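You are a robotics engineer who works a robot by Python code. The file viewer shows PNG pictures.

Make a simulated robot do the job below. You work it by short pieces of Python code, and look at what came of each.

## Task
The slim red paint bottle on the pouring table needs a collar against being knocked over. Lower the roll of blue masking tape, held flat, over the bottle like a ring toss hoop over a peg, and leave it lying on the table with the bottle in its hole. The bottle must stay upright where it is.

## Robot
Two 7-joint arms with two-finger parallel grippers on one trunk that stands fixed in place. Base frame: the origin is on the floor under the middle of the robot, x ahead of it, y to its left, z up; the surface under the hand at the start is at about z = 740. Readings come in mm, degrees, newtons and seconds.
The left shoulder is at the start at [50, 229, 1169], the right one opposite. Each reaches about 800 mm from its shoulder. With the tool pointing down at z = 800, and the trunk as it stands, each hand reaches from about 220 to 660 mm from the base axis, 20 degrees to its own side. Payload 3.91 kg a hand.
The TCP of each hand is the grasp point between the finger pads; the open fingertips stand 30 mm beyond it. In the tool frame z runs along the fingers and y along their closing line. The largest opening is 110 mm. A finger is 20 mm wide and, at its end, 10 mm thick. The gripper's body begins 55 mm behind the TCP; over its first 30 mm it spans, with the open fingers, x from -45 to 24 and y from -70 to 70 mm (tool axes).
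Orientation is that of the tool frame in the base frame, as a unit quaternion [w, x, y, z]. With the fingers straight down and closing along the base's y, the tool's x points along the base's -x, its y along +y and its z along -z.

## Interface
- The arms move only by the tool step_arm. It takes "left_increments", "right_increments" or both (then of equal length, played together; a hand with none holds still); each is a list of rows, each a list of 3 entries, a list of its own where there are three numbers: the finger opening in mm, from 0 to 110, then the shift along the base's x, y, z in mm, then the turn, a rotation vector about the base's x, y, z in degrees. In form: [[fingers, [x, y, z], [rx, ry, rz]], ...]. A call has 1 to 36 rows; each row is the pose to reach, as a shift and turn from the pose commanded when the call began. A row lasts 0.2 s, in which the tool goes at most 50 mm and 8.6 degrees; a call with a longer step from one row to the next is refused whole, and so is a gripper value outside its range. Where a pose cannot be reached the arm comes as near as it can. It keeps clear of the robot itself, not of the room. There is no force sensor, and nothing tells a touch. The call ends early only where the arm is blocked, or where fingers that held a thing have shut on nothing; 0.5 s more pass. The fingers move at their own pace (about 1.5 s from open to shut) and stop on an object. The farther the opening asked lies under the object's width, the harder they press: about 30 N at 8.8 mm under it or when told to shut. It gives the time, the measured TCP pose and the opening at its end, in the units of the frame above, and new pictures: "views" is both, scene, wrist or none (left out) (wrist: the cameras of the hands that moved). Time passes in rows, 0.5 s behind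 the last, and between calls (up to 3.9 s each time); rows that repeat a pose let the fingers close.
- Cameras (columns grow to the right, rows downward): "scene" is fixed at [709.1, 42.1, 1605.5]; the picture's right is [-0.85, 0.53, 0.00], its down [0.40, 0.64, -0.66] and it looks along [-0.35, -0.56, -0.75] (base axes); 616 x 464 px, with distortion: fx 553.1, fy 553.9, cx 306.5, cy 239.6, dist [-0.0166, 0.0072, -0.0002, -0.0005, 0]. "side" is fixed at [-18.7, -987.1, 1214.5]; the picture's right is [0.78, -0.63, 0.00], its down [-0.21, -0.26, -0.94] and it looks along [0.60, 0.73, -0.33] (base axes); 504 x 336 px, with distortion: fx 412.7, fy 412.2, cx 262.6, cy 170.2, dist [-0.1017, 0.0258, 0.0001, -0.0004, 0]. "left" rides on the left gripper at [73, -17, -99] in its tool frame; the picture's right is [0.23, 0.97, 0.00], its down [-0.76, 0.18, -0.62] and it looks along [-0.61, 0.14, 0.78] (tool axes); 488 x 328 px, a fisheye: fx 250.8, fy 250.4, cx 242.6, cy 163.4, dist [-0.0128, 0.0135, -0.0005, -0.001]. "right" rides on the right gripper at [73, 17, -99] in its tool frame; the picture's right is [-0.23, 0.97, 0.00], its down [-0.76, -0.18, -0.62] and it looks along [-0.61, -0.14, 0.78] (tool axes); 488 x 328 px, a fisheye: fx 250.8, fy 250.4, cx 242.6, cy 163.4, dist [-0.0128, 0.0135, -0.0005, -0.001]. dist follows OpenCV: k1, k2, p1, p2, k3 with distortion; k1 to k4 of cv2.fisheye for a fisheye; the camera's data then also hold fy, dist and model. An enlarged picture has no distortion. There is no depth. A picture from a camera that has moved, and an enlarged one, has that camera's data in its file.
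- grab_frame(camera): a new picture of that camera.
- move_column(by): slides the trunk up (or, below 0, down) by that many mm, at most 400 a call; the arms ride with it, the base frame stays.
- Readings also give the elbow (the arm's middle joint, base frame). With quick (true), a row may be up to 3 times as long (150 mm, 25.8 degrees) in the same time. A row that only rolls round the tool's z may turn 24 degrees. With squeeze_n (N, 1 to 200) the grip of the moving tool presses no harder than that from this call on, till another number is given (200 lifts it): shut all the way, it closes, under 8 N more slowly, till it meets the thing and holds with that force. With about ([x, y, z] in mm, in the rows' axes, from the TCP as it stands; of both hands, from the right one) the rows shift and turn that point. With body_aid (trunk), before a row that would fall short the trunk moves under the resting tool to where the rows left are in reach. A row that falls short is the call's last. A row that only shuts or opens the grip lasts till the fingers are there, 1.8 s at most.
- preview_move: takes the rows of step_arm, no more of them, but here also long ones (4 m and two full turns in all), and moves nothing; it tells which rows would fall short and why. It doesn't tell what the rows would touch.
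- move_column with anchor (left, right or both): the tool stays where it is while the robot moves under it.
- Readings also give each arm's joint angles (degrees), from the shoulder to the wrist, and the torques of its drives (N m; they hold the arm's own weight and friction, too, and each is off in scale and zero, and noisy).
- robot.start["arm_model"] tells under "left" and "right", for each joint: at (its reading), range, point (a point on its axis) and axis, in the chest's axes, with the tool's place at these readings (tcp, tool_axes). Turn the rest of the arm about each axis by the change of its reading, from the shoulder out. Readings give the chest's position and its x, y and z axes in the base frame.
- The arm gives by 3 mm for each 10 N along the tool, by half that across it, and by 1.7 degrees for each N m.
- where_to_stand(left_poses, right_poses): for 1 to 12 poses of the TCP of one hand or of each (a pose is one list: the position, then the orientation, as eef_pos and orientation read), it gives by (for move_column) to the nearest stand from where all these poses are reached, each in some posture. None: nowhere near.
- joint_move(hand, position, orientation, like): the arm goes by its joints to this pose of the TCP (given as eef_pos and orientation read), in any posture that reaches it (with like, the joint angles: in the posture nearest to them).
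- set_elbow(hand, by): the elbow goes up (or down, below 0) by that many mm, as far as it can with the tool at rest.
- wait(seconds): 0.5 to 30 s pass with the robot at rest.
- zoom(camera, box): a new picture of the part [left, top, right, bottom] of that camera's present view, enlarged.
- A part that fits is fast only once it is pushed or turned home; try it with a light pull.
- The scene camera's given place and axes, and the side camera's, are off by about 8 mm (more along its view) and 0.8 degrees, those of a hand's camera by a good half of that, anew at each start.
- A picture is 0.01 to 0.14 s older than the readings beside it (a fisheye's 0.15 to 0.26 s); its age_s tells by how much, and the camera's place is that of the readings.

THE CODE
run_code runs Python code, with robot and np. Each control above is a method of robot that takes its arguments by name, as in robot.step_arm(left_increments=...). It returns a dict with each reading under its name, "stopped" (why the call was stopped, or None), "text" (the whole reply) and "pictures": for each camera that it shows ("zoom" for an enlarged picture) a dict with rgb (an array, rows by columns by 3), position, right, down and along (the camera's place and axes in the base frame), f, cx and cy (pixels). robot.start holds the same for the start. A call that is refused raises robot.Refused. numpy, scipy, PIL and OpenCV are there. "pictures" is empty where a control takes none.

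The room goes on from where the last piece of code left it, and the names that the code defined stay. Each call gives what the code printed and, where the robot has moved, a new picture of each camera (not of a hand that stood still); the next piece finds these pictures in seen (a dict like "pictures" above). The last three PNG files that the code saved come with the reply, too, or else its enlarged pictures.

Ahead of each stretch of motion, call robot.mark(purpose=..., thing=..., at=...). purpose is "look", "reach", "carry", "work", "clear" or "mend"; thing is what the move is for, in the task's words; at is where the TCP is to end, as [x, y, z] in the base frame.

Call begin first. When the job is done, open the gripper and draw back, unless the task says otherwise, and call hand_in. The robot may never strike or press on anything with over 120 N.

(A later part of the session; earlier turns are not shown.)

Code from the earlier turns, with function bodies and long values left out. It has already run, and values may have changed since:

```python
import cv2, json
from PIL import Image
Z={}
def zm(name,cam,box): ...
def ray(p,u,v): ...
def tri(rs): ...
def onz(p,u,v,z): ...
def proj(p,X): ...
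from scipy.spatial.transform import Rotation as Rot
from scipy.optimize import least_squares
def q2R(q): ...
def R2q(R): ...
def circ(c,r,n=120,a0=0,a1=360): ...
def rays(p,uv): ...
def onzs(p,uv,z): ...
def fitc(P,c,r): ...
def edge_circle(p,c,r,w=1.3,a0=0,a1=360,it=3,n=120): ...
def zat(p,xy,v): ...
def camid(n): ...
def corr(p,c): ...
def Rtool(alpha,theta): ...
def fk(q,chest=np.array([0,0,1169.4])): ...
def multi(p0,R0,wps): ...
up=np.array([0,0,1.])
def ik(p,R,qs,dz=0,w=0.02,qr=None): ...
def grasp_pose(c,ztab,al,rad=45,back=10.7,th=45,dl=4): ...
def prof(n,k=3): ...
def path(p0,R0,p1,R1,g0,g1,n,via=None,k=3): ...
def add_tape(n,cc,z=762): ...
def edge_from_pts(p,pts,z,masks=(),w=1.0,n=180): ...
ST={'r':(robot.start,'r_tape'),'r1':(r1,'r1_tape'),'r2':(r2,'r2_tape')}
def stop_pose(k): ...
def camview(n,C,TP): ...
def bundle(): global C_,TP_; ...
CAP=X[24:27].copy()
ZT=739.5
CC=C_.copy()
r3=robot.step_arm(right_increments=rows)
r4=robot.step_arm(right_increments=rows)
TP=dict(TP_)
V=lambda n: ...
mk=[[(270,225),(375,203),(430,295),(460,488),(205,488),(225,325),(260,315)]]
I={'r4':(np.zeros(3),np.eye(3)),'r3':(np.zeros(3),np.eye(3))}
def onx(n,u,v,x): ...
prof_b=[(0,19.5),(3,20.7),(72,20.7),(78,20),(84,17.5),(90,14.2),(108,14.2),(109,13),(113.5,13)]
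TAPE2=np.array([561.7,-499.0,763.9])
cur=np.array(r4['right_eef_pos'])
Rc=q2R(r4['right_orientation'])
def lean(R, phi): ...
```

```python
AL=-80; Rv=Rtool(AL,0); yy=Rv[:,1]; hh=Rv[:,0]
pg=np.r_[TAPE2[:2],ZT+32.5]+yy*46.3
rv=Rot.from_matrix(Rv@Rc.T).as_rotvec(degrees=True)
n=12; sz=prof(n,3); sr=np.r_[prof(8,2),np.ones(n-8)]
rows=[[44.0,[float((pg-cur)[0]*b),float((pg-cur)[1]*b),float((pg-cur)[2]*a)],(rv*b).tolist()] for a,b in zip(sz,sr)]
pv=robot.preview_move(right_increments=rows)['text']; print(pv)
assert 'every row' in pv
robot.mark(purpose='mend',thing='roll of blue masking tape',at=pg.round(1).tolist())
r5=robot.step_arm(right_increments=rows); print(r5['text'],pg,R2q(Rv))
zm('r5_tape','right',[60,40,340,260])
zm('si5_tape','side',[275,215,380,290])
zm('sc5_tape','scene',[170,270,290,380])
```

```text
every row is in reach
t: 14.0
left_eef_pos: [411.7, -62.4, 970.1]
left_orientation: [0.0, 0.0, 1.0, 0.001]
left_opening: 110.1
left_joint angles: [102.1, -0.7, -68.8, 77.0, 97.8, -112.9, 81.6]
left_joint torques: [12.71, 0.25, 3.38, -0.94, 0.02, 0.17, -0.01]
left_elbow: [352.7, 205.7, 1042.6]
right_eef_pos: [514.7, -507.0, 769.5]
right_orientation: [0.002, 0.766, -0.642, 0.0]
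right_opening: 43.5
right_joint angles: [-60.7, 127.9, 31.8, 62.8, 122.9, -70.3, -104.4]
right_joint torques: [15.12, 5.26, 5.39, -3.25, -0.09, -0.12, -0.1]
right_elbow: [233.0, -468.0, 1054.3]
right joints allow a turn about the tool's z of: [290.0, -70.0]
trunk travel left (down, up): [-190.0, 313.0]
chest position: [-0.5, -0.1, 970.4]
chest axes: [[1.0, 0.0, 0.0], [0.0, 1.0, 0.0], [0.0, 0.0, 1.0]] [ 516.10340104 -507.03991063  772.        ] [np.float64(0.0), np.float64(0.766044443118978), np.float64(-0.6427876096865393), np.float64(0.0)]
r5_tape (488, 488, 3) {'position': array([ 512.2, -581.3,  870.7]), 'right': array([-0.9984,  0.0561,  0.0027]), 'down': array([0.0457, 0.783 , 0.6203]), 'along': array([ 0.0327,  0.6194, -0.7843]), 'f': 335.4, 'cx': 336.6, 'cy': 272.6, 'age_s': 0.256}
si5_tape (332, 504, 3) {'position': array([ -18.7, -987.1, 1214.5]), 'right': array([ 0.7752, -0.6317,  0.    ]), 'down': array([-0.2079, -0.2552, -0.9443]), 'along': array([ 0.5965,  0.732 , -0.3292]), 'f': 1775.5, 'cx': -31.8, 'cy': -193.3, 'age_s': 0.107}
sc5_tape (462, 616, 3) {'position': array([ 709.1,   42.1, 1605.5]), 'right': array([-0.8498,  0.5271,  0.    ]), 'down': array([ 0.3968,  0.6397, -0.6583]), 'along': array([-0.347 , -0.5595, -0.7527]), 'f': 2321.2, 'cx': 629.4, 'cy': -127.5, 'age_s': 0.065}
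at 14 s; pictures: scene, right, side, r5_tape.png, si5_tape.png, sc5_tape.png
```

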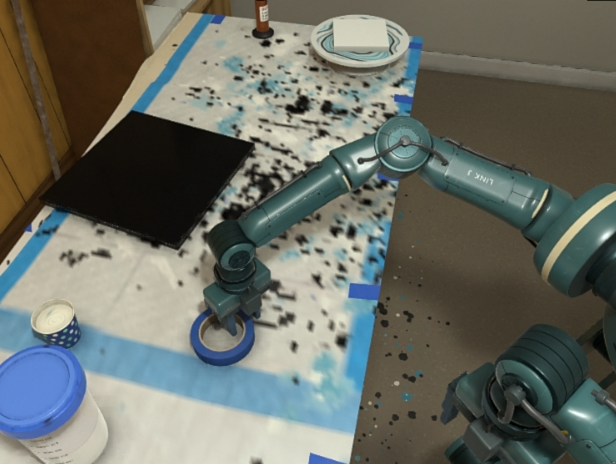

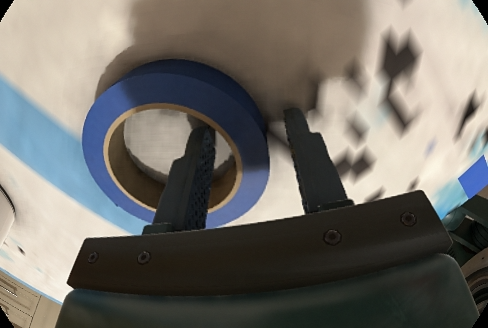

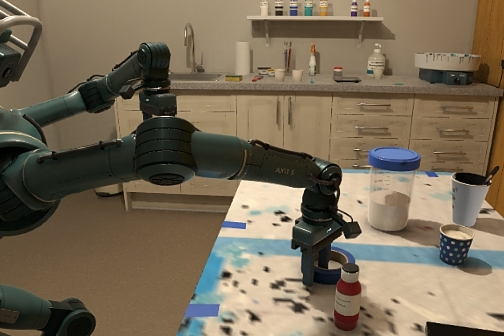

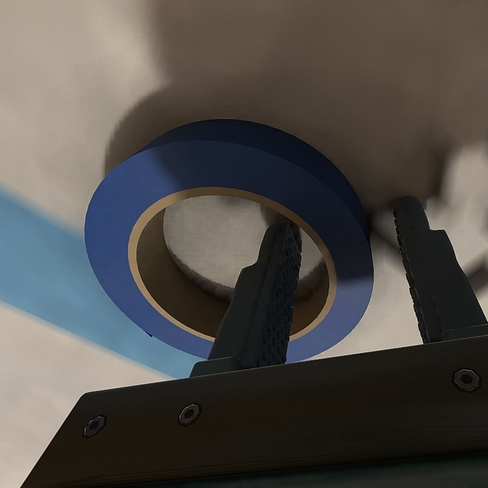

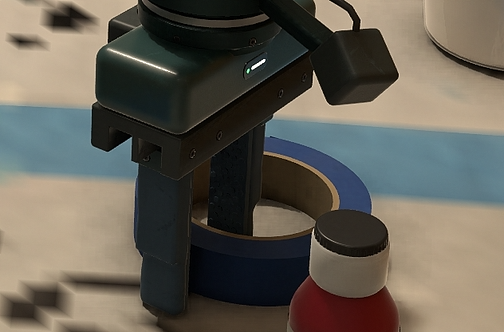

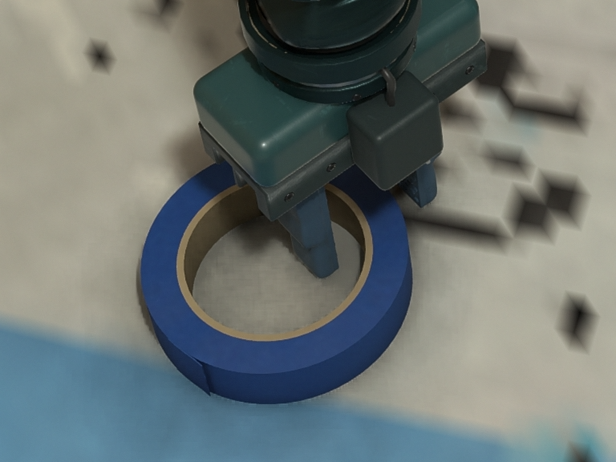

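```python
class Ident(dict):
    def __missing__(s,k): return (np.zeros(3),np.eye(3))
I=Ident()
VT=lambda n:camview(n,CC,I)
mk=[[(262,218),(305,218),(305,300),(290,372),(185,385)],[(0,400),(488,325),(488,488),(0,488)]]
for z in (5,6,7):
    edge_from_pts(VT('r5_tape'),[(215,187),(128,250),(200,337),(336,285)],z,mk)
edge_from_pts(V('sc5_tape'),[(200,210),(177,265),(265,341),(373,250)],763.9,[[(230,100),(420,100),(380,215),(230,215)]])
None
```

```text
[  1.43 -43.58   5.  ] 39.74 0.09 146 146
[  0.7  -44.17   6.  ] 40.13 0.1 146 146
[-4.000e-02 -4.477e+01  7.000e+00] 40.53 0.1 146 146
[ 561.71 -499.06  763.9 ] 41.15 0.06 132 132
at 14 s; pictures: none, as the robot has not moved
```

```python
pp=np.r_[CAP[:2],ZT+32]+yy*63
robot.mark(purpose='mend',thing='roll of blue masking tape',at=pg.round(1).tolist())
r6=robot.step_arm(right_increments=[[0.0,[0,0,0],[0,0,0]]]); print(r6['right_opening'],r6['right_eef_pos'],r6['stopped'],r6['right_joint torques'])
zm('r6_tape','right',[60,40,340,260])
robot.mark(purpose='carry',thing='roll of blue masking tape',at=pp.round(1).tolist())
r7=robot.step_arm(right_increments=[[0.0,[0,0,float(35*s)],[0,0,0]] for s in prof(5,2.5)]); print(r7['text'])
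zm('r7_tape','right',[60,40,340,260])
zm('si7_tape','side',[275,205,380,285])
```

```text
17.4 [514.9, -507.1, 769.9] None [15.25, 5.31, 4.74, -2.92, -0.21, 0.02, -0.02]
r6_tape (488, 488, 3) {'position': array([ 512.3, -581.4,  871. ]), 'right': array([-9.984e-01,  5.510e-02,  7.000e-04]), 'down': array([0.0437, 0.783 , 0.6204]), 'along': array([ 0.0337,  0.6195, -0.7842]), 'f': 335.4, 'cx': 336.6, 'cy': 272.6, 'age_s': 0.256}
t: 16.3
left_eef_pos: [411.7, -62.5, 970.1]
left_orientation: [0.0, 0.0, 1.0, 0.001]
left_opening: 110.1
left_joint angles: [102.1, -0.7, -68.8, 77.0, 97.8, -112.9, 81.6]
left_joint torques: [12.89, 0.34, 3.25, -0.99, -0.02, 0.19, -0.04]
left_elbow: [352.7, 205.7, 1042.6]
right_eef_pos: [514.6, -506.7, 803.9]
right_orientation: [0.003, 0.766, -0.642, -0.001]
right_opening: 17.3
right_joint angles: [-56.7, 127.9, 32.1, 62.4, 122.5, -74.7, -104.4]
right_joint torques: [15.46, 6.55, 5.26, -3.43, -0.18, -0.07, -0.04]
right_elbow: [226.6, -467.7, 1066.7]
right joints allow a turn about the tool's z of: [290.0, -70.0]
trunk travel left (down, up): [-190.0, 313.0]
chest position: [-0.4, -0.2, 970.4]
chest axes: [[1.0, 0.0, -0.0001], [0.0, 1.0, 0.0001], [0.0001, -0.0001, 1.0]]
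r7_tape (488, 488, 3) {'position': array([ 511.7, -582.7,  905.4]), 'right': array([-0.9985,  0.0552,  0.0052]), 'down': array([0.0465, 0.7828, 0.6205]), 'along': array([ 0.0302,  0.6199, -0.7841]), 'f': 335.4, 'cx': 336.6, 'cy': 272.6, 'age_s': 0.238}
si7_tape (332, 504, 3) {'position': array([ -18.7, -987.1, 1214.5]), 'right': array([ 0.7752, -0.6317,  0.    ]), 'down': array([-0.2079, -0.2552, -0.9443]), 'along': array([ 0.5965,  0.732 , -0.3292]), 'f': 1670.4, 'cx': -14.9, 'cy': -141.2, 'age_s': 0.09}
at 16 s; pictures: scene, right, side, r6_tape.png, r7_tape.png, si7_tape.png
```

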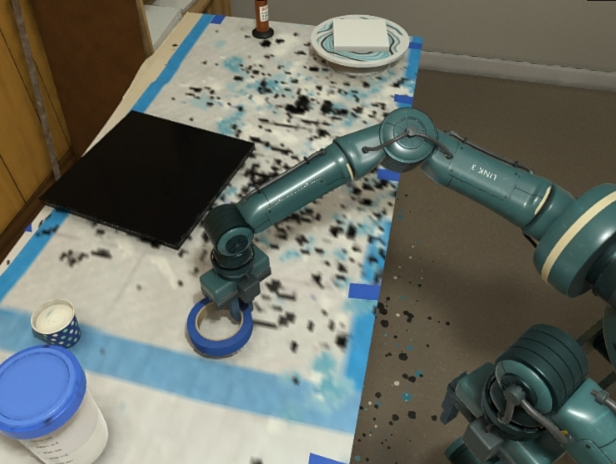

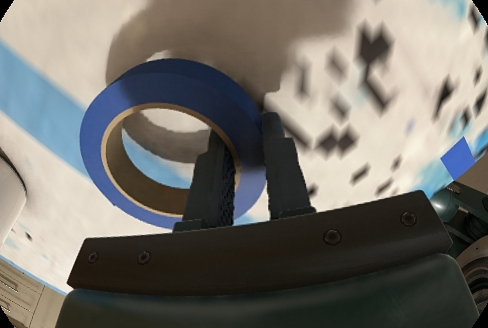

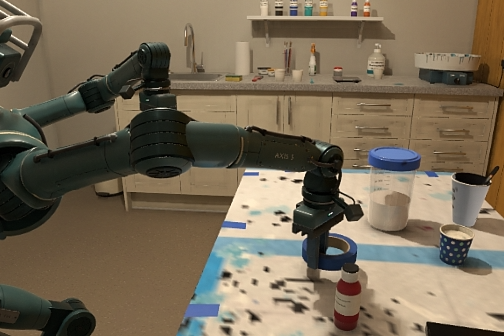

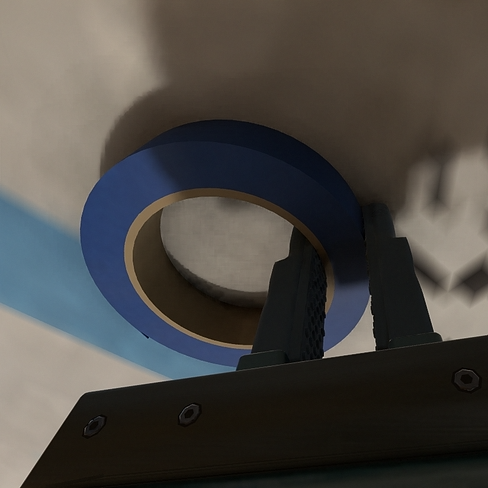

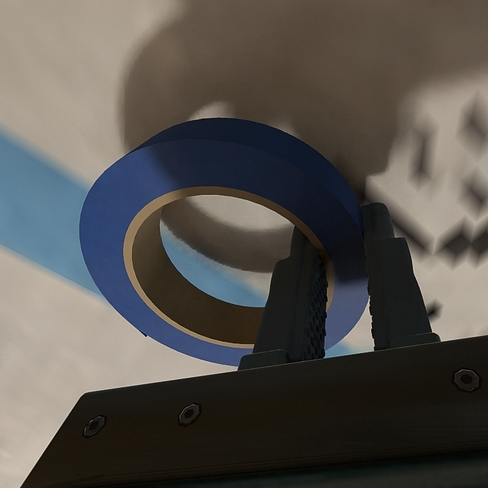

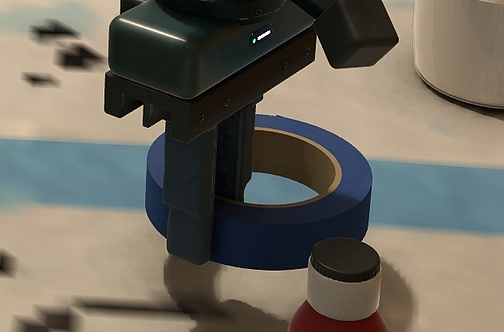

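```python
mkg=[[(288,222),(300,222),(330,255),(330,365),(235,375),(268,260)],[(0,400),(488,325),(488,488),(0,488)]]
def ring_in_hand(n,masks=mkg):
    q=VT(n)
    a=edge_from_pts(q,[(210,187),(123,250),(200,340),(333,280)],8.3,masks)
    b=edge_from_pts(q,[(205,140),(79,230),(170,347),(350,330)],8.3,masks)
    def f(x):
        nn=np.array([x[3],x[4],1.]);nn/=np.linalg.norm(nn);out=[]
        for uv,r in ((a,41.0),(b,55.9)):
            d=rays(q,uv);P=q['position']+d*(((x[:3]-q['position'])@nn)/(d@nn))[:,None]
            out.append(np.linalg.norm(P-x[:3],axis=1)-r)
        return np.concatenate(out)
    s=least_squares(f,[0,-46,8,0,0],loss='cauchy',f_scale=.2); print(n,s.x[:3].round(2),np.degrees(s.x[3:]).round(2),s.fun.std().round(2)); return s.x
ring_in_hand('r6_tape'); RH=ring_in_hand('r7_tape')
# 2-D clearances in the plane of the closing line: y toward the hand, z up, origin at the TCP
pb2=np.array([(20.8,0),(20.8,72),(20.2,78),(17.7,84),(14.3,90),(14.3,110),(13,114),(0,114)])
def dens(P,n=30): return np.concatenate([np.linspace(a,b,n) for a,b in zip(P[:-1],P[1:])])
PB=dens(pb2,60)
def sd(P):
    Q=np.c_[np.abs(P[:,0]),P[:,1]]; d=np.linalg.norm(Q[:,None]-PB[None],axis=2).min(1)
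    ins=(Q[:,1]<114)&(Q[:,0]<np.interp(Q[:,1],pb2[:-1,1],pb2[:-1,0])); return np.where(ins,-d,d).min()
yc=-46.4
parts=dict(ring=dens(np.array([(yc-37.9,-8.3),(yc-37.9,-32.8)])),finger=dens(np.array([(-19,-30),(-19,-4),(-22.5,0),(-22.5,40),(-25,42),(-25,55)])),
           body=dens(np.array([(0,54.5),(-55,54.5),(-55,105)])))
def clear(y,z,phi):
    c,s=np.cos(np.radians(phi)),np.sin(np.radians(phi)); M=np.array([[c,s],[-s,c]])
    o={k:round(float(sd(P@M.T+[y,z])),1) for k,P in parts.items()}
    o['low']=round(float((M@[yc+55.9,-32.8])[1]+z),1); o['tip']=round(float((M@[19,-30])[1]+z),1); o['far']=round(float((M@[yc-55.9,-32.8])[1]+z),1); return o
for phi in (10,12,13,15):
    for z in (70,55,45,35):
        ys=np.arange(50,72,.5); y=ys[np.argmax([min(list(clear(y,z,phi).values())[:3]) for y in ys])]; print(phi,z,y,clear(y,z,phi))
```

```text
[ -1.68 -46.98   8.3 ] 41.62 0.09 129 134
[ -1.63 -47.06   8.3 ] 56.6 0.14 119 139
r6_tape [ -0.75 -46.38   7.29] [-0.35 -0.2 ] 0.05
[ -1.02 -46.87   8.3 ] 41.59 0.09 128 136
[ -1.01 -46.9    8.3 ] 56.6 0.14 125 137
r7_tape [ -0.13 -46.31   7.32] [-0.34 -0.15] 0.05
10 70 54.5 {'ring': 9.6, 'finger': 9.8, 'body': 18.4, 'low': 36.0, 'tip': 37.2, 'far': 55.5}
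10 55 59.0 {'ring': 4.7, 'finger': 14.3, 'body': 4.4, 'low': 21.0, 'tip': 22.2, 'far': 40.5}
10 45 61.5 {'ring': 2.2, 'finger': 16.8, 'body': 2.5, 'low': 11.0, 'tip': 12.2, 'far': 30.5}
10 35 61.5 {'ring': 2.2, 'finger': 16.8, 'body': 2.5, 'low': 1.0, 'tip': 2.2, 'far': 20.5}
12 70 55.0 {'ring': 9.1, 'finger': 9.4, 'body': 20.2, 'low': 35.9, 'tip': 36.7, 'far': 59.2}
12 55 57.0 {'ring': 6.4, 'finger': 11.4, 'body': 5.9, 'low': 20.9, 'tip': 21.7, 'far': 44.2}
12 45 60.0 {'ring': 3.4, 'finger': 14.4, 'body': 3.2, 'low': 10.9, 'tip': 11.7, 'far': 34.2}
12 35 60.0 {'ring': 3.4, 'finger': 14.4, 'body': 3.2, 'low': 0.9, 'tip': 1.7, 'far': 24.2}
13 70 55.0 {'ring': 9.2, 'finger': 8.9, 'body': 21.1, 'low': 35.9, 'tip': 36.5, 'far': 61.1}
13 55 56.0 {'ring': 7.2, 'finger': 9.9, 'body': 6.7, 'low': 20.9, 'tip': 21.5, 'far': 46.1}
13 45 59.5 {'ring': 3.7, 'finger': 13.4, 'body': 3.9, 'low': 10.9, 'tip': 11.5, 'far': 36.1}
13 35 59.5 {'ring': 3.7, 'finger': 13.4, 'body': 3.9, 'low': 0.9, 'tip': 1.5, 'far': 26.1}
15 70 55.5 {'ring': 9.1, 'finger': 8.6, 'body': 23.0, 'low': 35.9, 'tip': 36.1, 'far': 64.8}
15 55 55.0 {'ring': 7.8, 'finger': 8.1, 'body': 8.4, 'low': 20.9, 'tip': 21.1, 'far': 49.8}
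15 45 58.0 {'ring': 4.8, 'finger': 11.1, 'body': 5.0, 'low': 10.9, 'tip': 11.1, 'far': 39.8}
15 35 58.0 {'ring': 4.8, 'finger': 11.1, 'body': 4.7, 'low': 0.9, 'tip': 1.1, 'far': 29.8}
at 16 s; pictures: none, as the robot has not moved
```

```python
ST['r7']=(r7,'r7_tape'); cur,_=stop_pose('r7'); print(cur)
P8=np.r_[CAP[:2],908]+yy*54.5
rows=path(cur,Rv,P8,Rv,0,0,13,via=cur+up*125,k=3.5)
pv=robot.preview_move(right_increments=rows)['text']; print(pv); assert 'every row' in pv
robot.mark(purpose='carry',thing='roll of blue masking tape',at=(np.r_[CAP[:2],ZT+34]+yy*59.5).round(1).tolist())
r8=robot.step_arm(right_increments=rows); print(r8['text'],P8)
zm('r8_tape','right',[60,40,340,260])
zm('si8_tape','side',[290,190,410,336])
zm('sc8_tape','scene',[170,150,300,280])
```

```text
[ 514.87310399 -507.41294769  805.03693073]
every row is in reach
t: 19.3
left_eef_pos: [411.7, -62.5, 970.1]
left_orientation: [0.0, 0.0, 1.0, 0.001]
left_opening: 110.1
left_joint angles: [102.1, -0.7, -68.8, 77.0, 97.8, -112.9, 81.6]
left_joint torques: [13.1, 0.23, 3.28, -0.96, 0.0, 0.15, -0.04]
left_elbow: [352.7, 205.7, 1042.6]
right_eef_pos: [402.5, -645.3, 908.8]
right_orientation: [0.003, 0.766, -0.642, -0.001]
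right_opening: 17.3
right_joint angles: [-32.8, 113.2, 26.1, 54.7, 110.6, -94.3, -123.0]
right_joint torques: [10.58, 13.63, 5.65, -1.86, -0.13, 0.06, 0.0]
right_elbow: [137.0, -511.4, 1069.5]
right joints allow a turn about the tool's z of: [310.0, -50.0]
trunk travel left (down, up): [-190.0, 313.0]
chest position: [-0.5, -0.2, 970.4]
chest axes: [[1.0, 0.0, 0.0], [0.0, 1.0, 0.0002], [0.0, -0.0002, 1.0]] [ 402.90858302 -644.83283423  908.        ]
r8_tape (488, 488, 3) {'position': array([ 400.9, -720.7, 1007.4]), 'right': array([-0.9985,  0.0554,  0.0029]), 'down': array([0.0452, 0.7824, 0.6211]), 'along': array([ 0.0321,  0.6202, -0.7837]), 'f': 335.4, 'cx': 336.6, 'cy': 272.6, 'age_s': 0.237}
si8_tape (332, 504, 3) {'position': array([ -18.7, -987.1, 1214.5]), 'right': array([ 0.7752, -0.6317,  0.    ]), 'down': array([-0.2079, -0.2552, -0.9443]), 'along': array([ 0.5965,  0.732 , -0.3292]), 'f': 905.9, 'cx': 55.2, 'cy': -43.6, 'age_s': 0.088}
sc8_tape (462, 616, 3) {'position': array([ 709.1,   42.1, 1605.5]), 'right': array([-0.8498,  0.5271,  0.    ]), 'down': array([ 0.3968,  0.6397, -0.6583]), 'along': array([-0.347 , -0.5595, -0.7527]), 'f': 1967.2, 'cx': 562.4, 'cy': 318.3, 'age_s': 0.046}
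at 19 s; pictures: scene, right, side, r8_tape.png, si8_tape.png, sc8_tape.png
```

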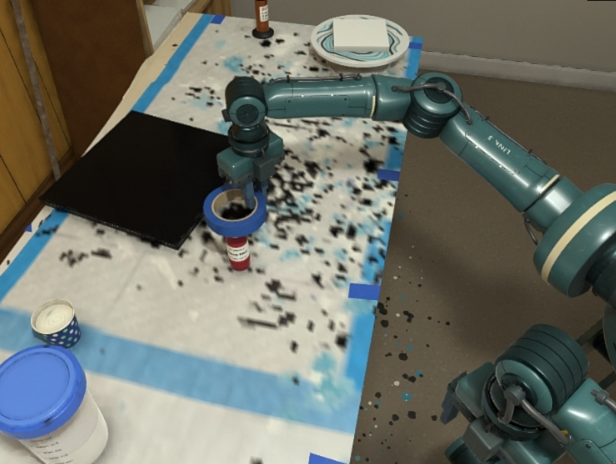

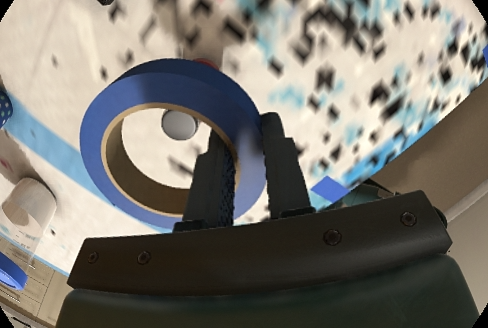

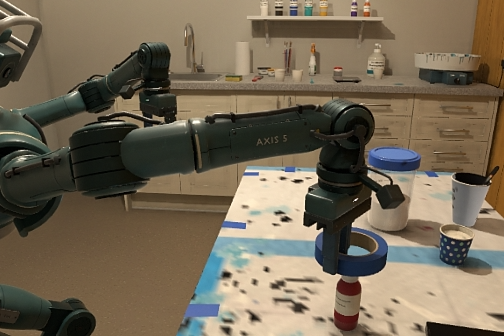

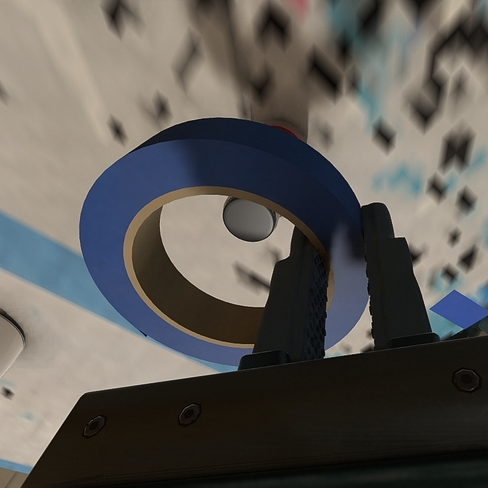

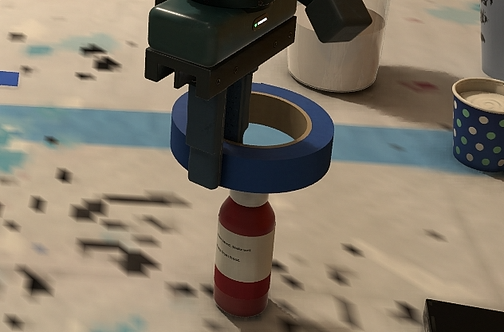

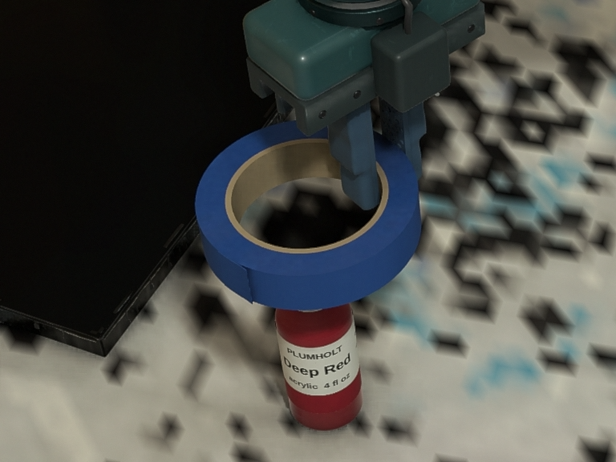

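```python
ring_in_hand('r8_tape')
ST['r8']=(r8,'r8_tape'); TP['r8']=stop_pose('r8'); T,R=TP['r8']; print(T,'cap expected',R.T@(CAP-T))
zm('r8_cap','right',[145,92,215,162])
im=Z['r8_cap']['rgb'].copy()
for u in proj(V('r8_cap'),circ(CAP,13,60)): cv2.circle(im,tuple(int(round(a)) for a in u),1,(0,255,0),-1)
Image.fromarray(im).save('r8_cap.png'); print(proj(V('r8_cap'),CAP))
edge_from_pts(V('sc8_tape'),[(290,140),(226,203),(300,253),(389,195)],T[2]-7.3,[[(290,100),(430,100),(385,170),(380,215),(335,215),(325,145)]]); print(T+R@np.array([0,-46.3,7.3]))
```

```text
[ -0.94 -46.88   8.3 ] 41.56 0.1 132 134
[ -0.96 -46.91   8.3 ] 56.59 0.15 120 138
r8_tape [ -0.1  -46.33   7.35] [-0.36 -0.15] 0.05
[ 403.48399393 -645.69979675  908.49896974] cap expected [ -0.9952421  -54.3409817   54.79638799]
r8_cap (488, 488, 3) {'position': array([ 400.9, -720.7, 1007.4]), 'right': array([-0.9985,  0.0554,  0.0029]), 'down': array([0.0452, 0.7824, 0.6211]), 'along': array([ 0.0321,  0.6202, -0.7837]), 'f': 1557.4, 'cx': 659.7, 'cy': 489.8, 'age_s': 0.237}
[218.33023699 276.52001393]
[ 450.16 -637.27  901.2 ] 41.12 0.05 146 146
[ 449.04104919 -637.63468559  900.98307335]
at 19 s; pictures: r8_cap.png
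```

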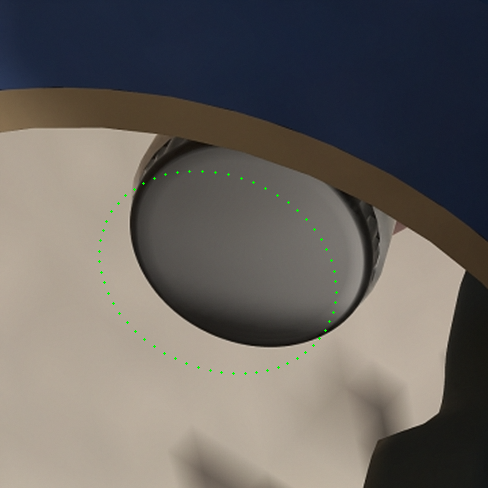

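```python
cur=np.array([403.2,-645.3,908.3])
P9=np.r_[CAP[:2],ZT+71]+yy*55
rows=path(cur,Rv,P9,Rv,0,0,10,k=3.5)
pv=robot.preview_move(right_increments=rows)['text']; print(pv); assert 'every row' in pv
r9=robot.step_arm(right_increments=rows); print(r9['text'],P9)
zm('r9_tape','right',[60,40,340,260])
zm('si9_tape','side',[290,220,410,336])
zm('sc9_tape','scene',[185,180,295,290])
```

```text
every row is in reach
t: 21.5
left_eef_pos: [411.7, -62.5, 970.1]
left_orientation: [0.0, 0.0, 1.0, 0.001]
left_opening: 110.1
left_joint angles: [102.1, -0.7, -68.8, 77.0, 97.8, -112.9, 81.6]
left_joint torques: [12.91, 0.37, 3.19, -0.94, 0.03, 0.18, -0.04]
left_elbow: [352.7, 205.7, 1042.6]
right_eef_pos: [401.1, -644.0, 810.2]
right_orientation: [0.003, 0.766, -0.642, -0.001]
right_opening: 17.3
right_joint angles: [-40.5, 107.6, 24.7, 61.2, 109.8, -82.0, -120.5]
right_joint torques: [10.72, 11.43, 6.04, -1.84, -0.12, 0.07, -0.03]
right_elbow: [130.8, -521.0, 1036.9]
right joints allow a turn about the tool's z of: [310.0, -50.0]
trunk travel left (down, up): [-190.0, 313.0]
chest position: [-0.4, -0.2, 970.4]
chest axes: [[1.0, 0.0, -0.0001], [0.0, 1.0, 0.0001], [0.0001, -0.0001, 1.0]] [ 402.41617914 -644.91965832  810.5       ]
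r9_tape (488, 488, 3) {'position': array([ 398.3, -719.9,  909.2]), 'right': array([-0.9985,  0.0562,  0.0044]), 'down': array([0.0468, 0.7837, 0.6193]), 'along': array([ 0.0313,  0.6185, -0.7852]), 'f': 335.4, 'cx': 336.6, 'cy': 272.6, 'age_s': 0.253}
si9_tape (332, 504, 3) {'position': array([ -18.7, -987.1, 1214.5]), 'right': array([ 0.7752, -0.6317,  0.    ]), 'down': array([-0.2079, -0.2552, -0.9443]), 'along': array([ 0.5965,  0.732 , -0.3292]), 'f': 1131.0, 'cx': 6.2, 'cy': -136.9, 'age_s': 0.071}
sc9_tape (462, 616, 3) {'position': array([ 709.1,   42.1, 1605.5]), 'right': array([-0.8498,  0.5271,  0.    ]), 'down': array([ 0.3968,  0.6397, -0.6583]), 'along': array([-0.347 , -0.5595, -0.7527]), 'f': 2324.8, 'cx': 587.6, 'cy': 250.1, 'age_s': 0.095}
at 22 s; pictures: scene, right, side, r9_tape.png, si9_tape.png, sc9_tape.png
```

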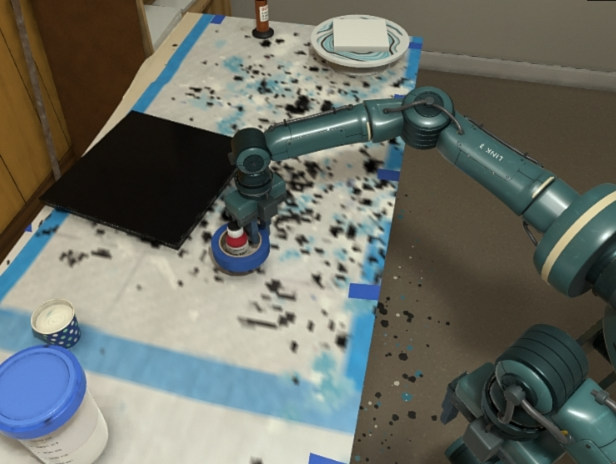

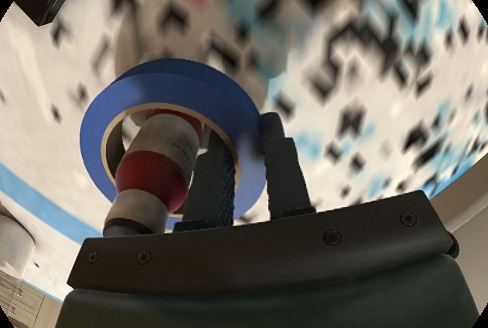

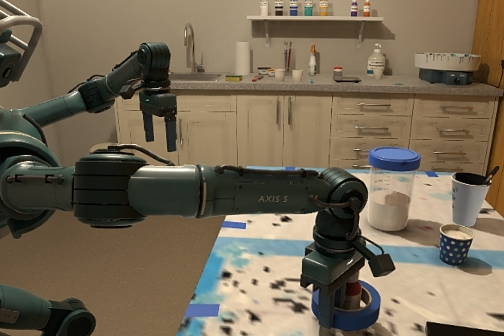

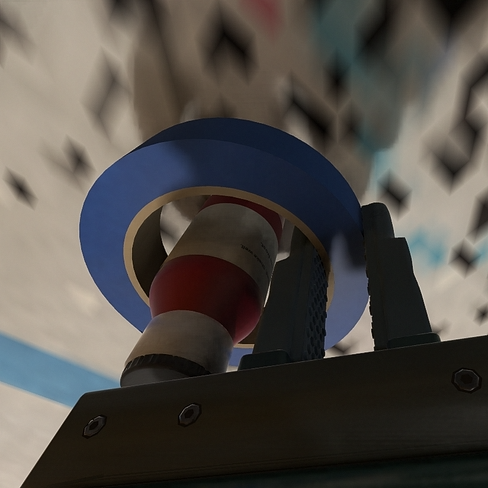

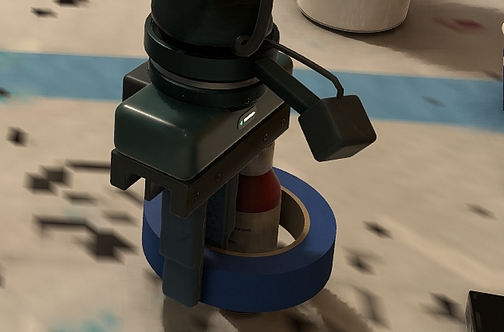

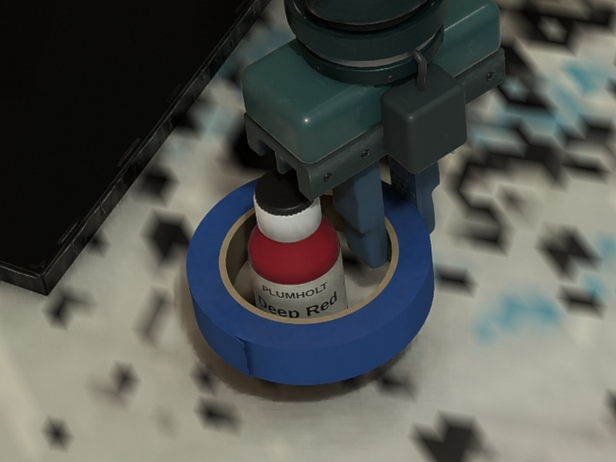

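```python
ST['r9']=(r9,'r9_tape'); TP['r9']=stop_pose('r9'); T,R=TP['r9']; print(T,'cap expected',R.T@(CAP-T))
zm('r9_bot','right',[95,100,225,245])
for n in ('r9_bot','sc9_tape'):
    im=cv2.resize((255*(Z[n]['rgb']/255.)**0.6).astype(np.uint8),None,fx=2,fy=2,interpolation=cv2.INTER_CUBIC)
    for z,r in [(40,20.7),(72,20.7),(90,14.2),(109,14.2),(113.5,13)]:
        for u in proj(V(n),circ([CAP[0],CAP[1],ZT+z],r,60)): cv2.circle(im,tuple(int(round(2*a+.5)) for a in u),1,(0,255,0),-1)
    L=np.r_[circ([0,-46.3,7.3],41,80),dens(np.array([(-22,55,-54.5),(-22,-55,-54.5),(22,-55,-54.5),(22,55,-54.5)]))]
    for u in proj(V(n),T+L@R.T): cv2.circle(im,tuple(int(round(2*a+.5)) for a in u),1,(255,255,0),-1)
    Image.fromarray(im).save(n+'.png')
```

```text
[ 401.45815167 -644.70505555  810.05654106] cap expected [  0.52441706 -55.65967134 -43.7058055 ]
r9_bot (488, 488, 3) {'position': array([ 398.3, -719.9,  909.2]), 'right': array([-0.9985,  0.0562,  0.0044]), 'down': array([0.0468, 0.7837, 0.6193]), 'along': array([ 0.0313,  0.6185, -0.7852]), 'f': 714.1, 'cx': 518.8, 'cy': 210.9, 'age_s': 0.253}
at 22 s; pictures: r9_bot.png, sc9_tape.png
```

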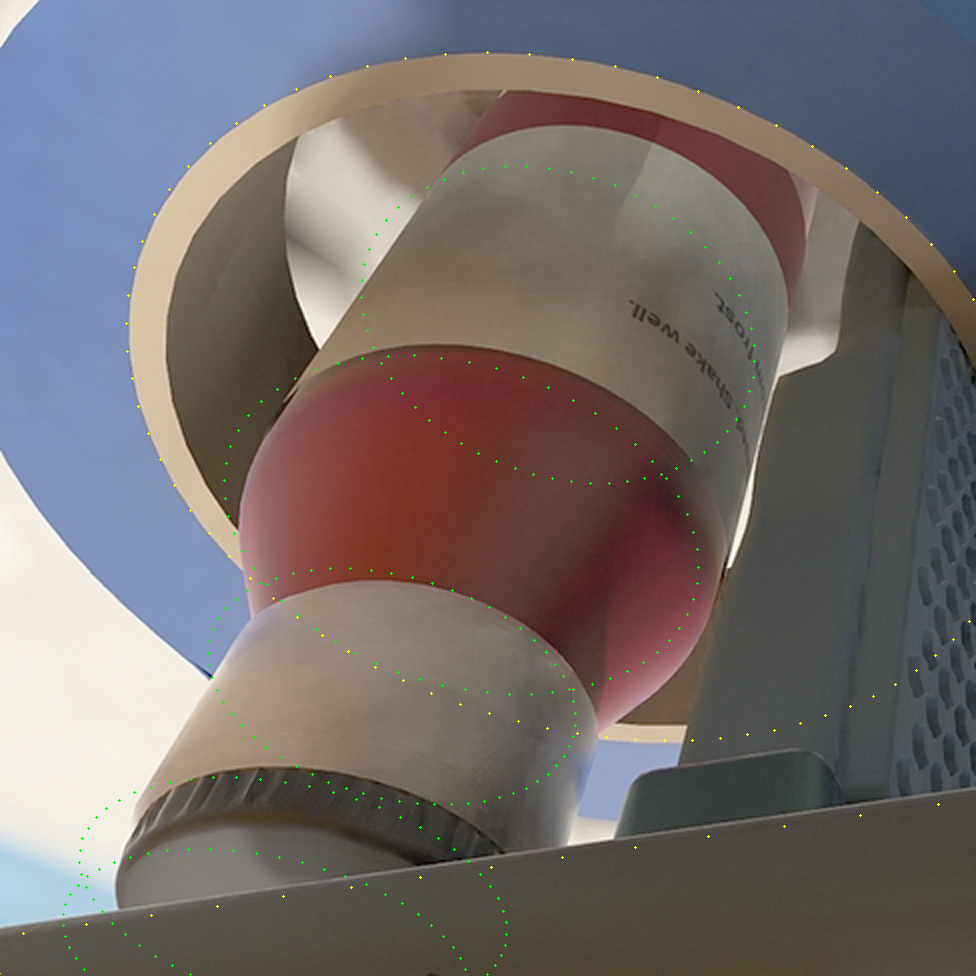

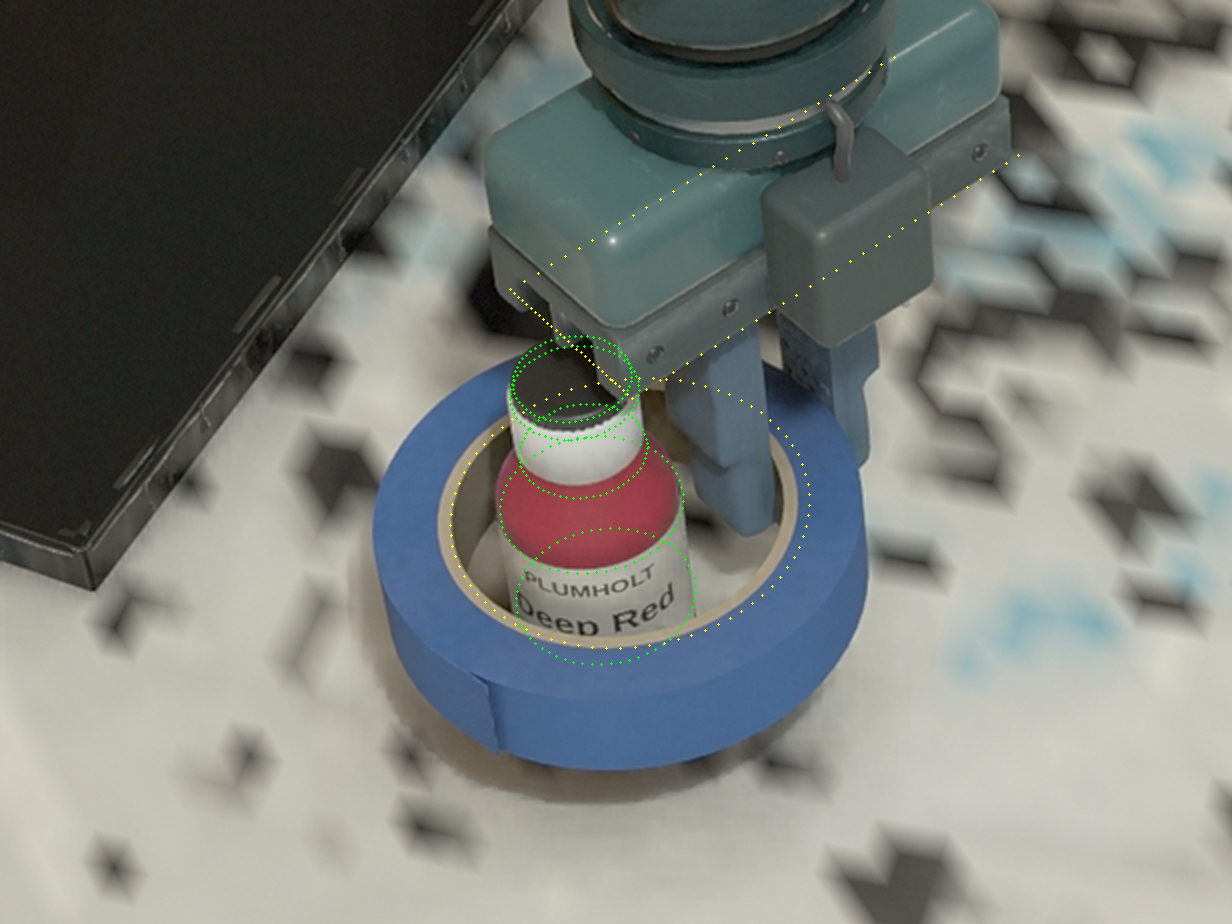

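```python
q=V('r9_bot')
S=[((450,165),0),((300,380),0),((790,305),0),((730,560),0),((250,620),1),((140,795),1),((597,735),1),((572,840),1)]
def f(x):
    o=[]
    for (u,v),k in S:
        p,d=ray(q,(u-.5)/2,(v-.5)/2); d=d[:2]/np.linalg.norm(d[:2]); w=x[:2]-p[:2]; o.append(abs(w[0]*d[1]-w[1]*d[0])-(20.6,14.2)[k])
    return o
s=least_squares(f,CAP[:2]); print(s.x,np.round(s.fun,2),(s.x-T[:2])@hh[:2],(s.x-T[:2])@yy[:2])
y0=-(s.x-T[:2])@yy[:2]
def sm(u): u=np.clip(u,0,1); return u*u*(3-2*u)
PH=14
plan=[]
for u in prof(10,3):
    a=min(1,u/0.7); a=1-(1-a)**1.5
    plan.append((y0+(58.7-y0)*min(1,u/0.75),70.5+(33.6-70.5)*u,PH*a))
for p_ in plan: print(np.round(p_,1),clear(*p_))
```

```text
[ 454.30506957 -635.09925724] [-0.17  0.08 -0.12  0.27 -0.11  0.18 -0.36  0.19] -0.2830936700778123 -53.71208384290766
[53.9 69.3  0.9] {'ring': 9.7, 'finger': 10.6, 'body': 10.5, 'low': 36.4, 'tip': 39.0, 'far': 38.2}
[54.4 66.5  3.1] {'ring': 9.4, 'finger': 11.2, 'body': 9.3, 'low': 33.2, 'tip': 35.5, 'far': 39.3}
[55.2 62.   6.3] {'ring': 8.7, 'finger': 12.1, 'body': 7.5, 'low': 28.4, 'tip': 30.1, 'far': 40.6}
[56.1 57.   9.4] {'ring': 7.6, 'finger': 11.7, 'body': 5.3, 'low': 23.1, 'tip': 24.3, 'far': 41.3}
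[57.  52.  11.9] {'ring': 6.4, 'finger': 11.5, 'body': 3.0, 'low': 18.0, 'tip': 18.8, 'far': 41.0}
[57.9 47.1 13.6] {'ring': 5.2, 'finger': 11.6, 'body': 3.8, 'low': 12.9, 'tip': 13.4, 'far': 39.2}
[58.7 42.1 14. ] {'ring': 4.3, 'finger': 12.2, 'body': 4.2, 'low': 8.0, 'tip': 8.4, 'far': 35.0}
[58.7 37.6 14. ] {'ring': 4.3, 'finger': 12.2, 'body': 4.2, 'low': 3.5, 'tip': 3.9, 'far': 30.5}
[58.7 34.8 14. ] {'ring': 4.3, 'finger': 12.2, 'body': 4.2, 'low': 0.6, 'tip': 1.1, 'far': 27.7}
[58.7 33.6 14. ] {'ring': 4.3, 'finger': 12.2, 'body': 4.2, 'low': -0.5, 'tip': -0.1, 'far': 26.5}
at 22 s; pictures: none, as the robot has not moved
```

```python
rows=[]
for u in prof(10,3):
    a=min(1,u/0.68); a=1-(1-a)**1.5
    y=y0+(58.7-y0)*min(1,u/0.6); dz=-36.3*u
    print(clear(y,70.5+dz,PH*a))
    rows.append([0.0,(yy*(y-y0)+up*dz).tolist(),(hh*PH*a).tolist()])
RL=lean(Rv,PH); print(Rot.from_matrix(RL@Rv.T).as_rotvec(degrees=True),rows[-1])
pv=robot.preview_move(right_increments=rows)['text']; print(pv); assert 'every row' in pv
r10=robot.step_arm(right_increments=rows); print(r10['text'],T+rows[-1][1])
zm('r10_tape','right',[40,40,340,280])
zm('si10_tape','side',[280,230,410,336])
zm('sc10_tape','scene',[190,185,300,295])
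```

```text
{'ring': 9.7, 'finger': 10.7, 'body': 10.5, 'low': 36.4, 'tip': 39.0, 'far': 38.3}
{'ring': 9.2, 'finger': 11.4, 'body': 9.5, 'low': 33.3, 'tip': 35.6, 'far': 39.5}
{'ring': 8.3, 'finger': 12.5, 'body': 7.8, 'low': 28.5, 'tip': 30.2, 'far': 41.1}
{'ring': 7.0, 'finger': 12.2, 'body': 5.9, 'low': 23.3, 'tip': 24.5, 'far': 41.9}
{'ring': 5.5, 'finger': 12.2, 'body': 4.0, 'low': 18.3, 'tip': 19.0, 'far': 41.7}
{'ring': 4.4, 'finger': 12.3, 'body': 4.8, 'low': 13.3, 'tip': 13.8, 'far': 39.9}
{'ring': 4.3, 'finger': 12.2, 'body': 4.2, 'low': 8.4, 'tip': 8.8, 'far': 35.5}
{'ring': 4.3, 'finger': 12.2, 'body': 4.2, 'low': 4.0, 'tip': 4.4, 'far': 31.0}
{'ring': 4.3, 'finger': 12.2, 'body': 4.2, 'low': 1.2, 'tip': 1.6, 'far': 28.3}
{'ring': 4.3, 'finger': 12.2, 'body': 4.2, 'low': 0.1, 'tip': 0.5, 'far': 27.1}
[ 2.43107449e+00 -1.37873085e+01 -1.33014502e-15] [0.0, [-4.912138502879398, -0.866142551034524, -36.300000000000004], [2.4310744873370256, -13.787308542170912, 0.0]]
every row is in reach
t: 24.0
left_eef_pos: [411.7, -62.5, 970.1]
left_orientation: [0.0, 0.0, 1.0, 0.001]
left_opening: 110.1
left_joint angles: [102.1, -0.7, -68.8, 77.0, 97.8, -112.9, 81.6]
left_joint torques: [12.63, 0.32, 3.27, -0.97, 0.01, 0.17, -0.04]
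left_elbow: [352.7, 205.7, 1042.6]
right_eef_pos: [396.7, -644.6, 774.2]
right_orientation: [-0.092, 0.761, -0.638, 0.077]
right_opening: 17.3
right_joint angles: [-29.0, 92.1, 24.2, 70.7, 100.1, -74.0, -119.7]
right_joint torques: [8.8, 13.83, 7.0, -0.65, 0.01, 0.38, -0.07]
right_elbow: [77.2, -537.9, 977.7]
right joints allow a turn about the tool's z of: [290.0, -50.0]
trunk travel left (down, up): [-190.0, 313.0]
chest position: [-0.4, -0.2, 970.4]
chest axes: [[1.0, 0.0, -0.0001], [0.0, 1.0, 0.0001], [0.0001, -0.0001, 1.0]] [ 396.54601317 -645.57119811  773.75654106]
r10_tape (488, 488, 3) {'position': array([ 372.4, -724.5,  866.3]), 'right': array([-0.9713,  0.0578, -0.2307]), 'down': array([-0.1087,  0.755 ,  0.6467]), 'along': array([ 0.2115,  0.6532, -0.7271]), 'f': 297.7, 'cx': 353.6, 'cy': 251.3, 'age_s': 0.235}
si10_tape (332, 504, 3) {'position': array([ -18.7, -987.1, 1214.5]), 'right': array([ 0.7752, -0.6317,  0.    ]), 'down': array([-0.2079, -0.2552, -0.9443]), 'along': array([ 0.5965,  0.732 , -0.3292]), 'f': 1233.5, 'cx': -1.1, 'cy': -179.5, 'age_s': 0.053}
sc10_tape (462, 616, 3) {'position': array([ 709.1,   42.1, 1605.5]), 'right': array([-0.8498,  0.5271,  0.    ]), 'down': array([ 0.3968,  0.6397, -0.6583]), 'along': array([-0.347 , -0.5595, -0.7527]), 'f': 2324.8, 'cx': 566.7, 'cy': 229.3, 'age_s': 0.077}
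at 24 s; pictures: scene, right, side, r10_tape.png, si10_tape.png, sc10_tape.png
```

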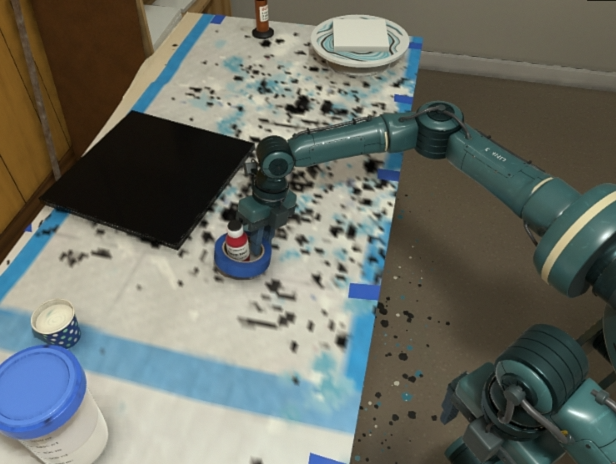

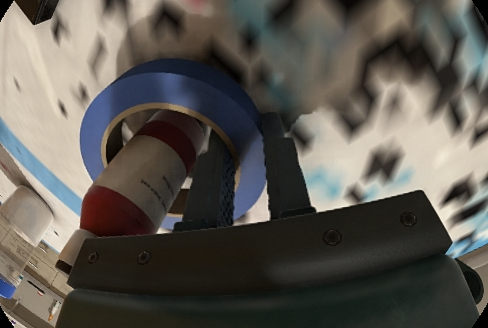

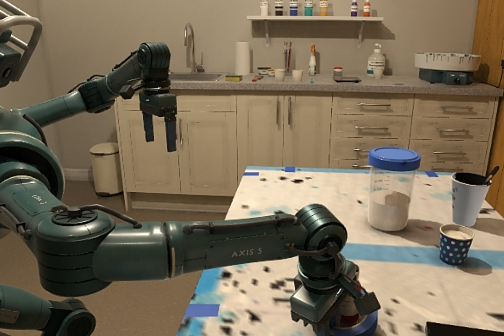

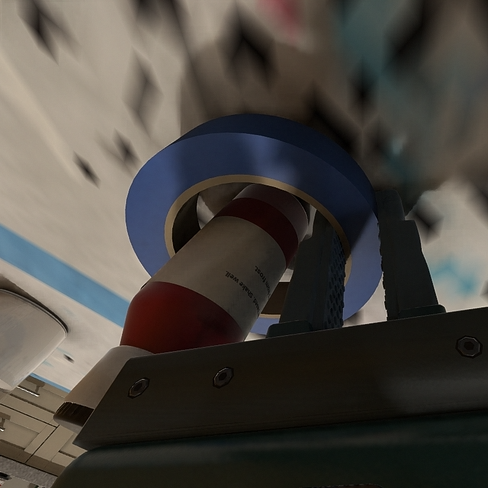

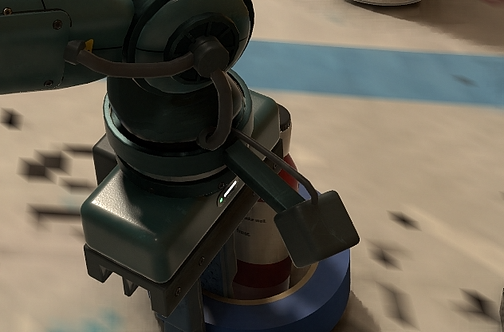

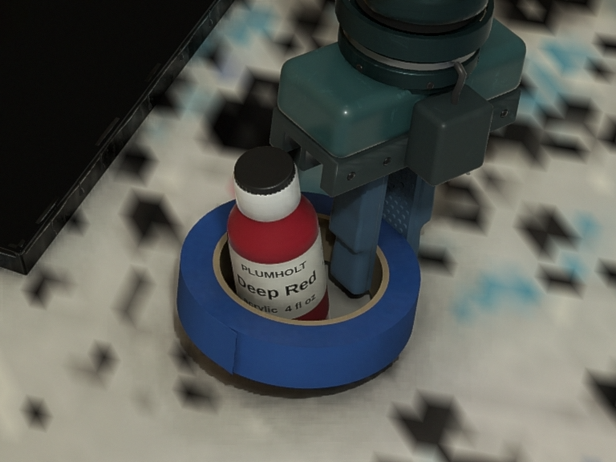

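```python
print('cap now',onz(V('sc10_tape'),264.5,168,853.4))
T10=np.array(r10['right_eef_pos']); PE=T10-RL[:,2]*170+yy*25
robot.mark(purpose='clear',thing='roll of blue masking tape',at=PE.round(1).tolist())
r11=robot.step_arm(right_increments=[[g,[0,0,z],[0,0,0]] for g,z in [(18.5,.2),(22,.4),(25.5,.6),(29,.8),(32.5,1.0)]]); print(r11['text'])
zm('r11_tape','right',[40,40,340,280])
zm('sc11_tape','scene',[190,185,300,295])
```

```text
cap now [ 456.76004235 -635.27816465  853.4       ]
t: 25.4
left_eef_pos: [411.7, -62.4, 970.1]
left_orientation: [0.0, 0.0, 1.0, 0.001]
left_opening: 110.1
left_joint angles: [102.1, -0.7, -68.8, 77.0, 97.8, -112.9, 81.6]
left_joint torques: [12.98, 0.48, 3.16, -0.85, 0.01, 0.17, -0.02]
left_elbow: [352.7, 205.7, 1042.6]
right_eef_pos: [397.6, -644.8, 775.3]
right_orientation: [-0.092, 0.761, -0.638, 0.077]
right_opening: 32.4
right_joint angles: [-29.0, 92.3, 24.2, 70.6, 100.2, -74.2, -119.7]
right_joint torques: [8.32, 13.58, 6.51, -0.56, -0.01, -0.07, -0.02]
right_elbow: [75.6, -537.1, 978.8]
right joints allow a turn about the tool's z of: [290.0, -50.0]
trunk travel left (down, up): [-190.0, 313.0]
chest position: [-0.5, 0.0, 970.4]
chest axes: [[1.0, 0.0, 0.0], [0.0, 1.0, -0.0001], [0.0, 0.0001, 1.0]]
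r11_tape (488, 488, 3) {'position': array([ 371.4, -724.2,  868.1]), 'right': array([-0.9715,  0.0577, -0.23  ]), 'down': array([-0.1085,  0.7542,  0.6477]), 'along': array([ 0.2109,  0.6541, -0.7264]), 'f': 297.7, 'cx': 353.6, 'cy': 251.3, 'age_s': 0.251}
sc11_tape (462, 616, 3) {'position': array([ 709.1,   42.1, 1605.5]), 'right': array([-0.8498,  0.5271,  0.    ]), 'down': array([ 0.3968,  0.6397, -0.6583]), 'along': array([-0.347 , -0.5595, -0.7527]), 'f': 2324.8, 'cx': 566.7, 'cy': 229.3, 'age_s': 0.06}
at 25 s; pictures: scene, right, side, r11_tape.png, sc11_tape.png
```

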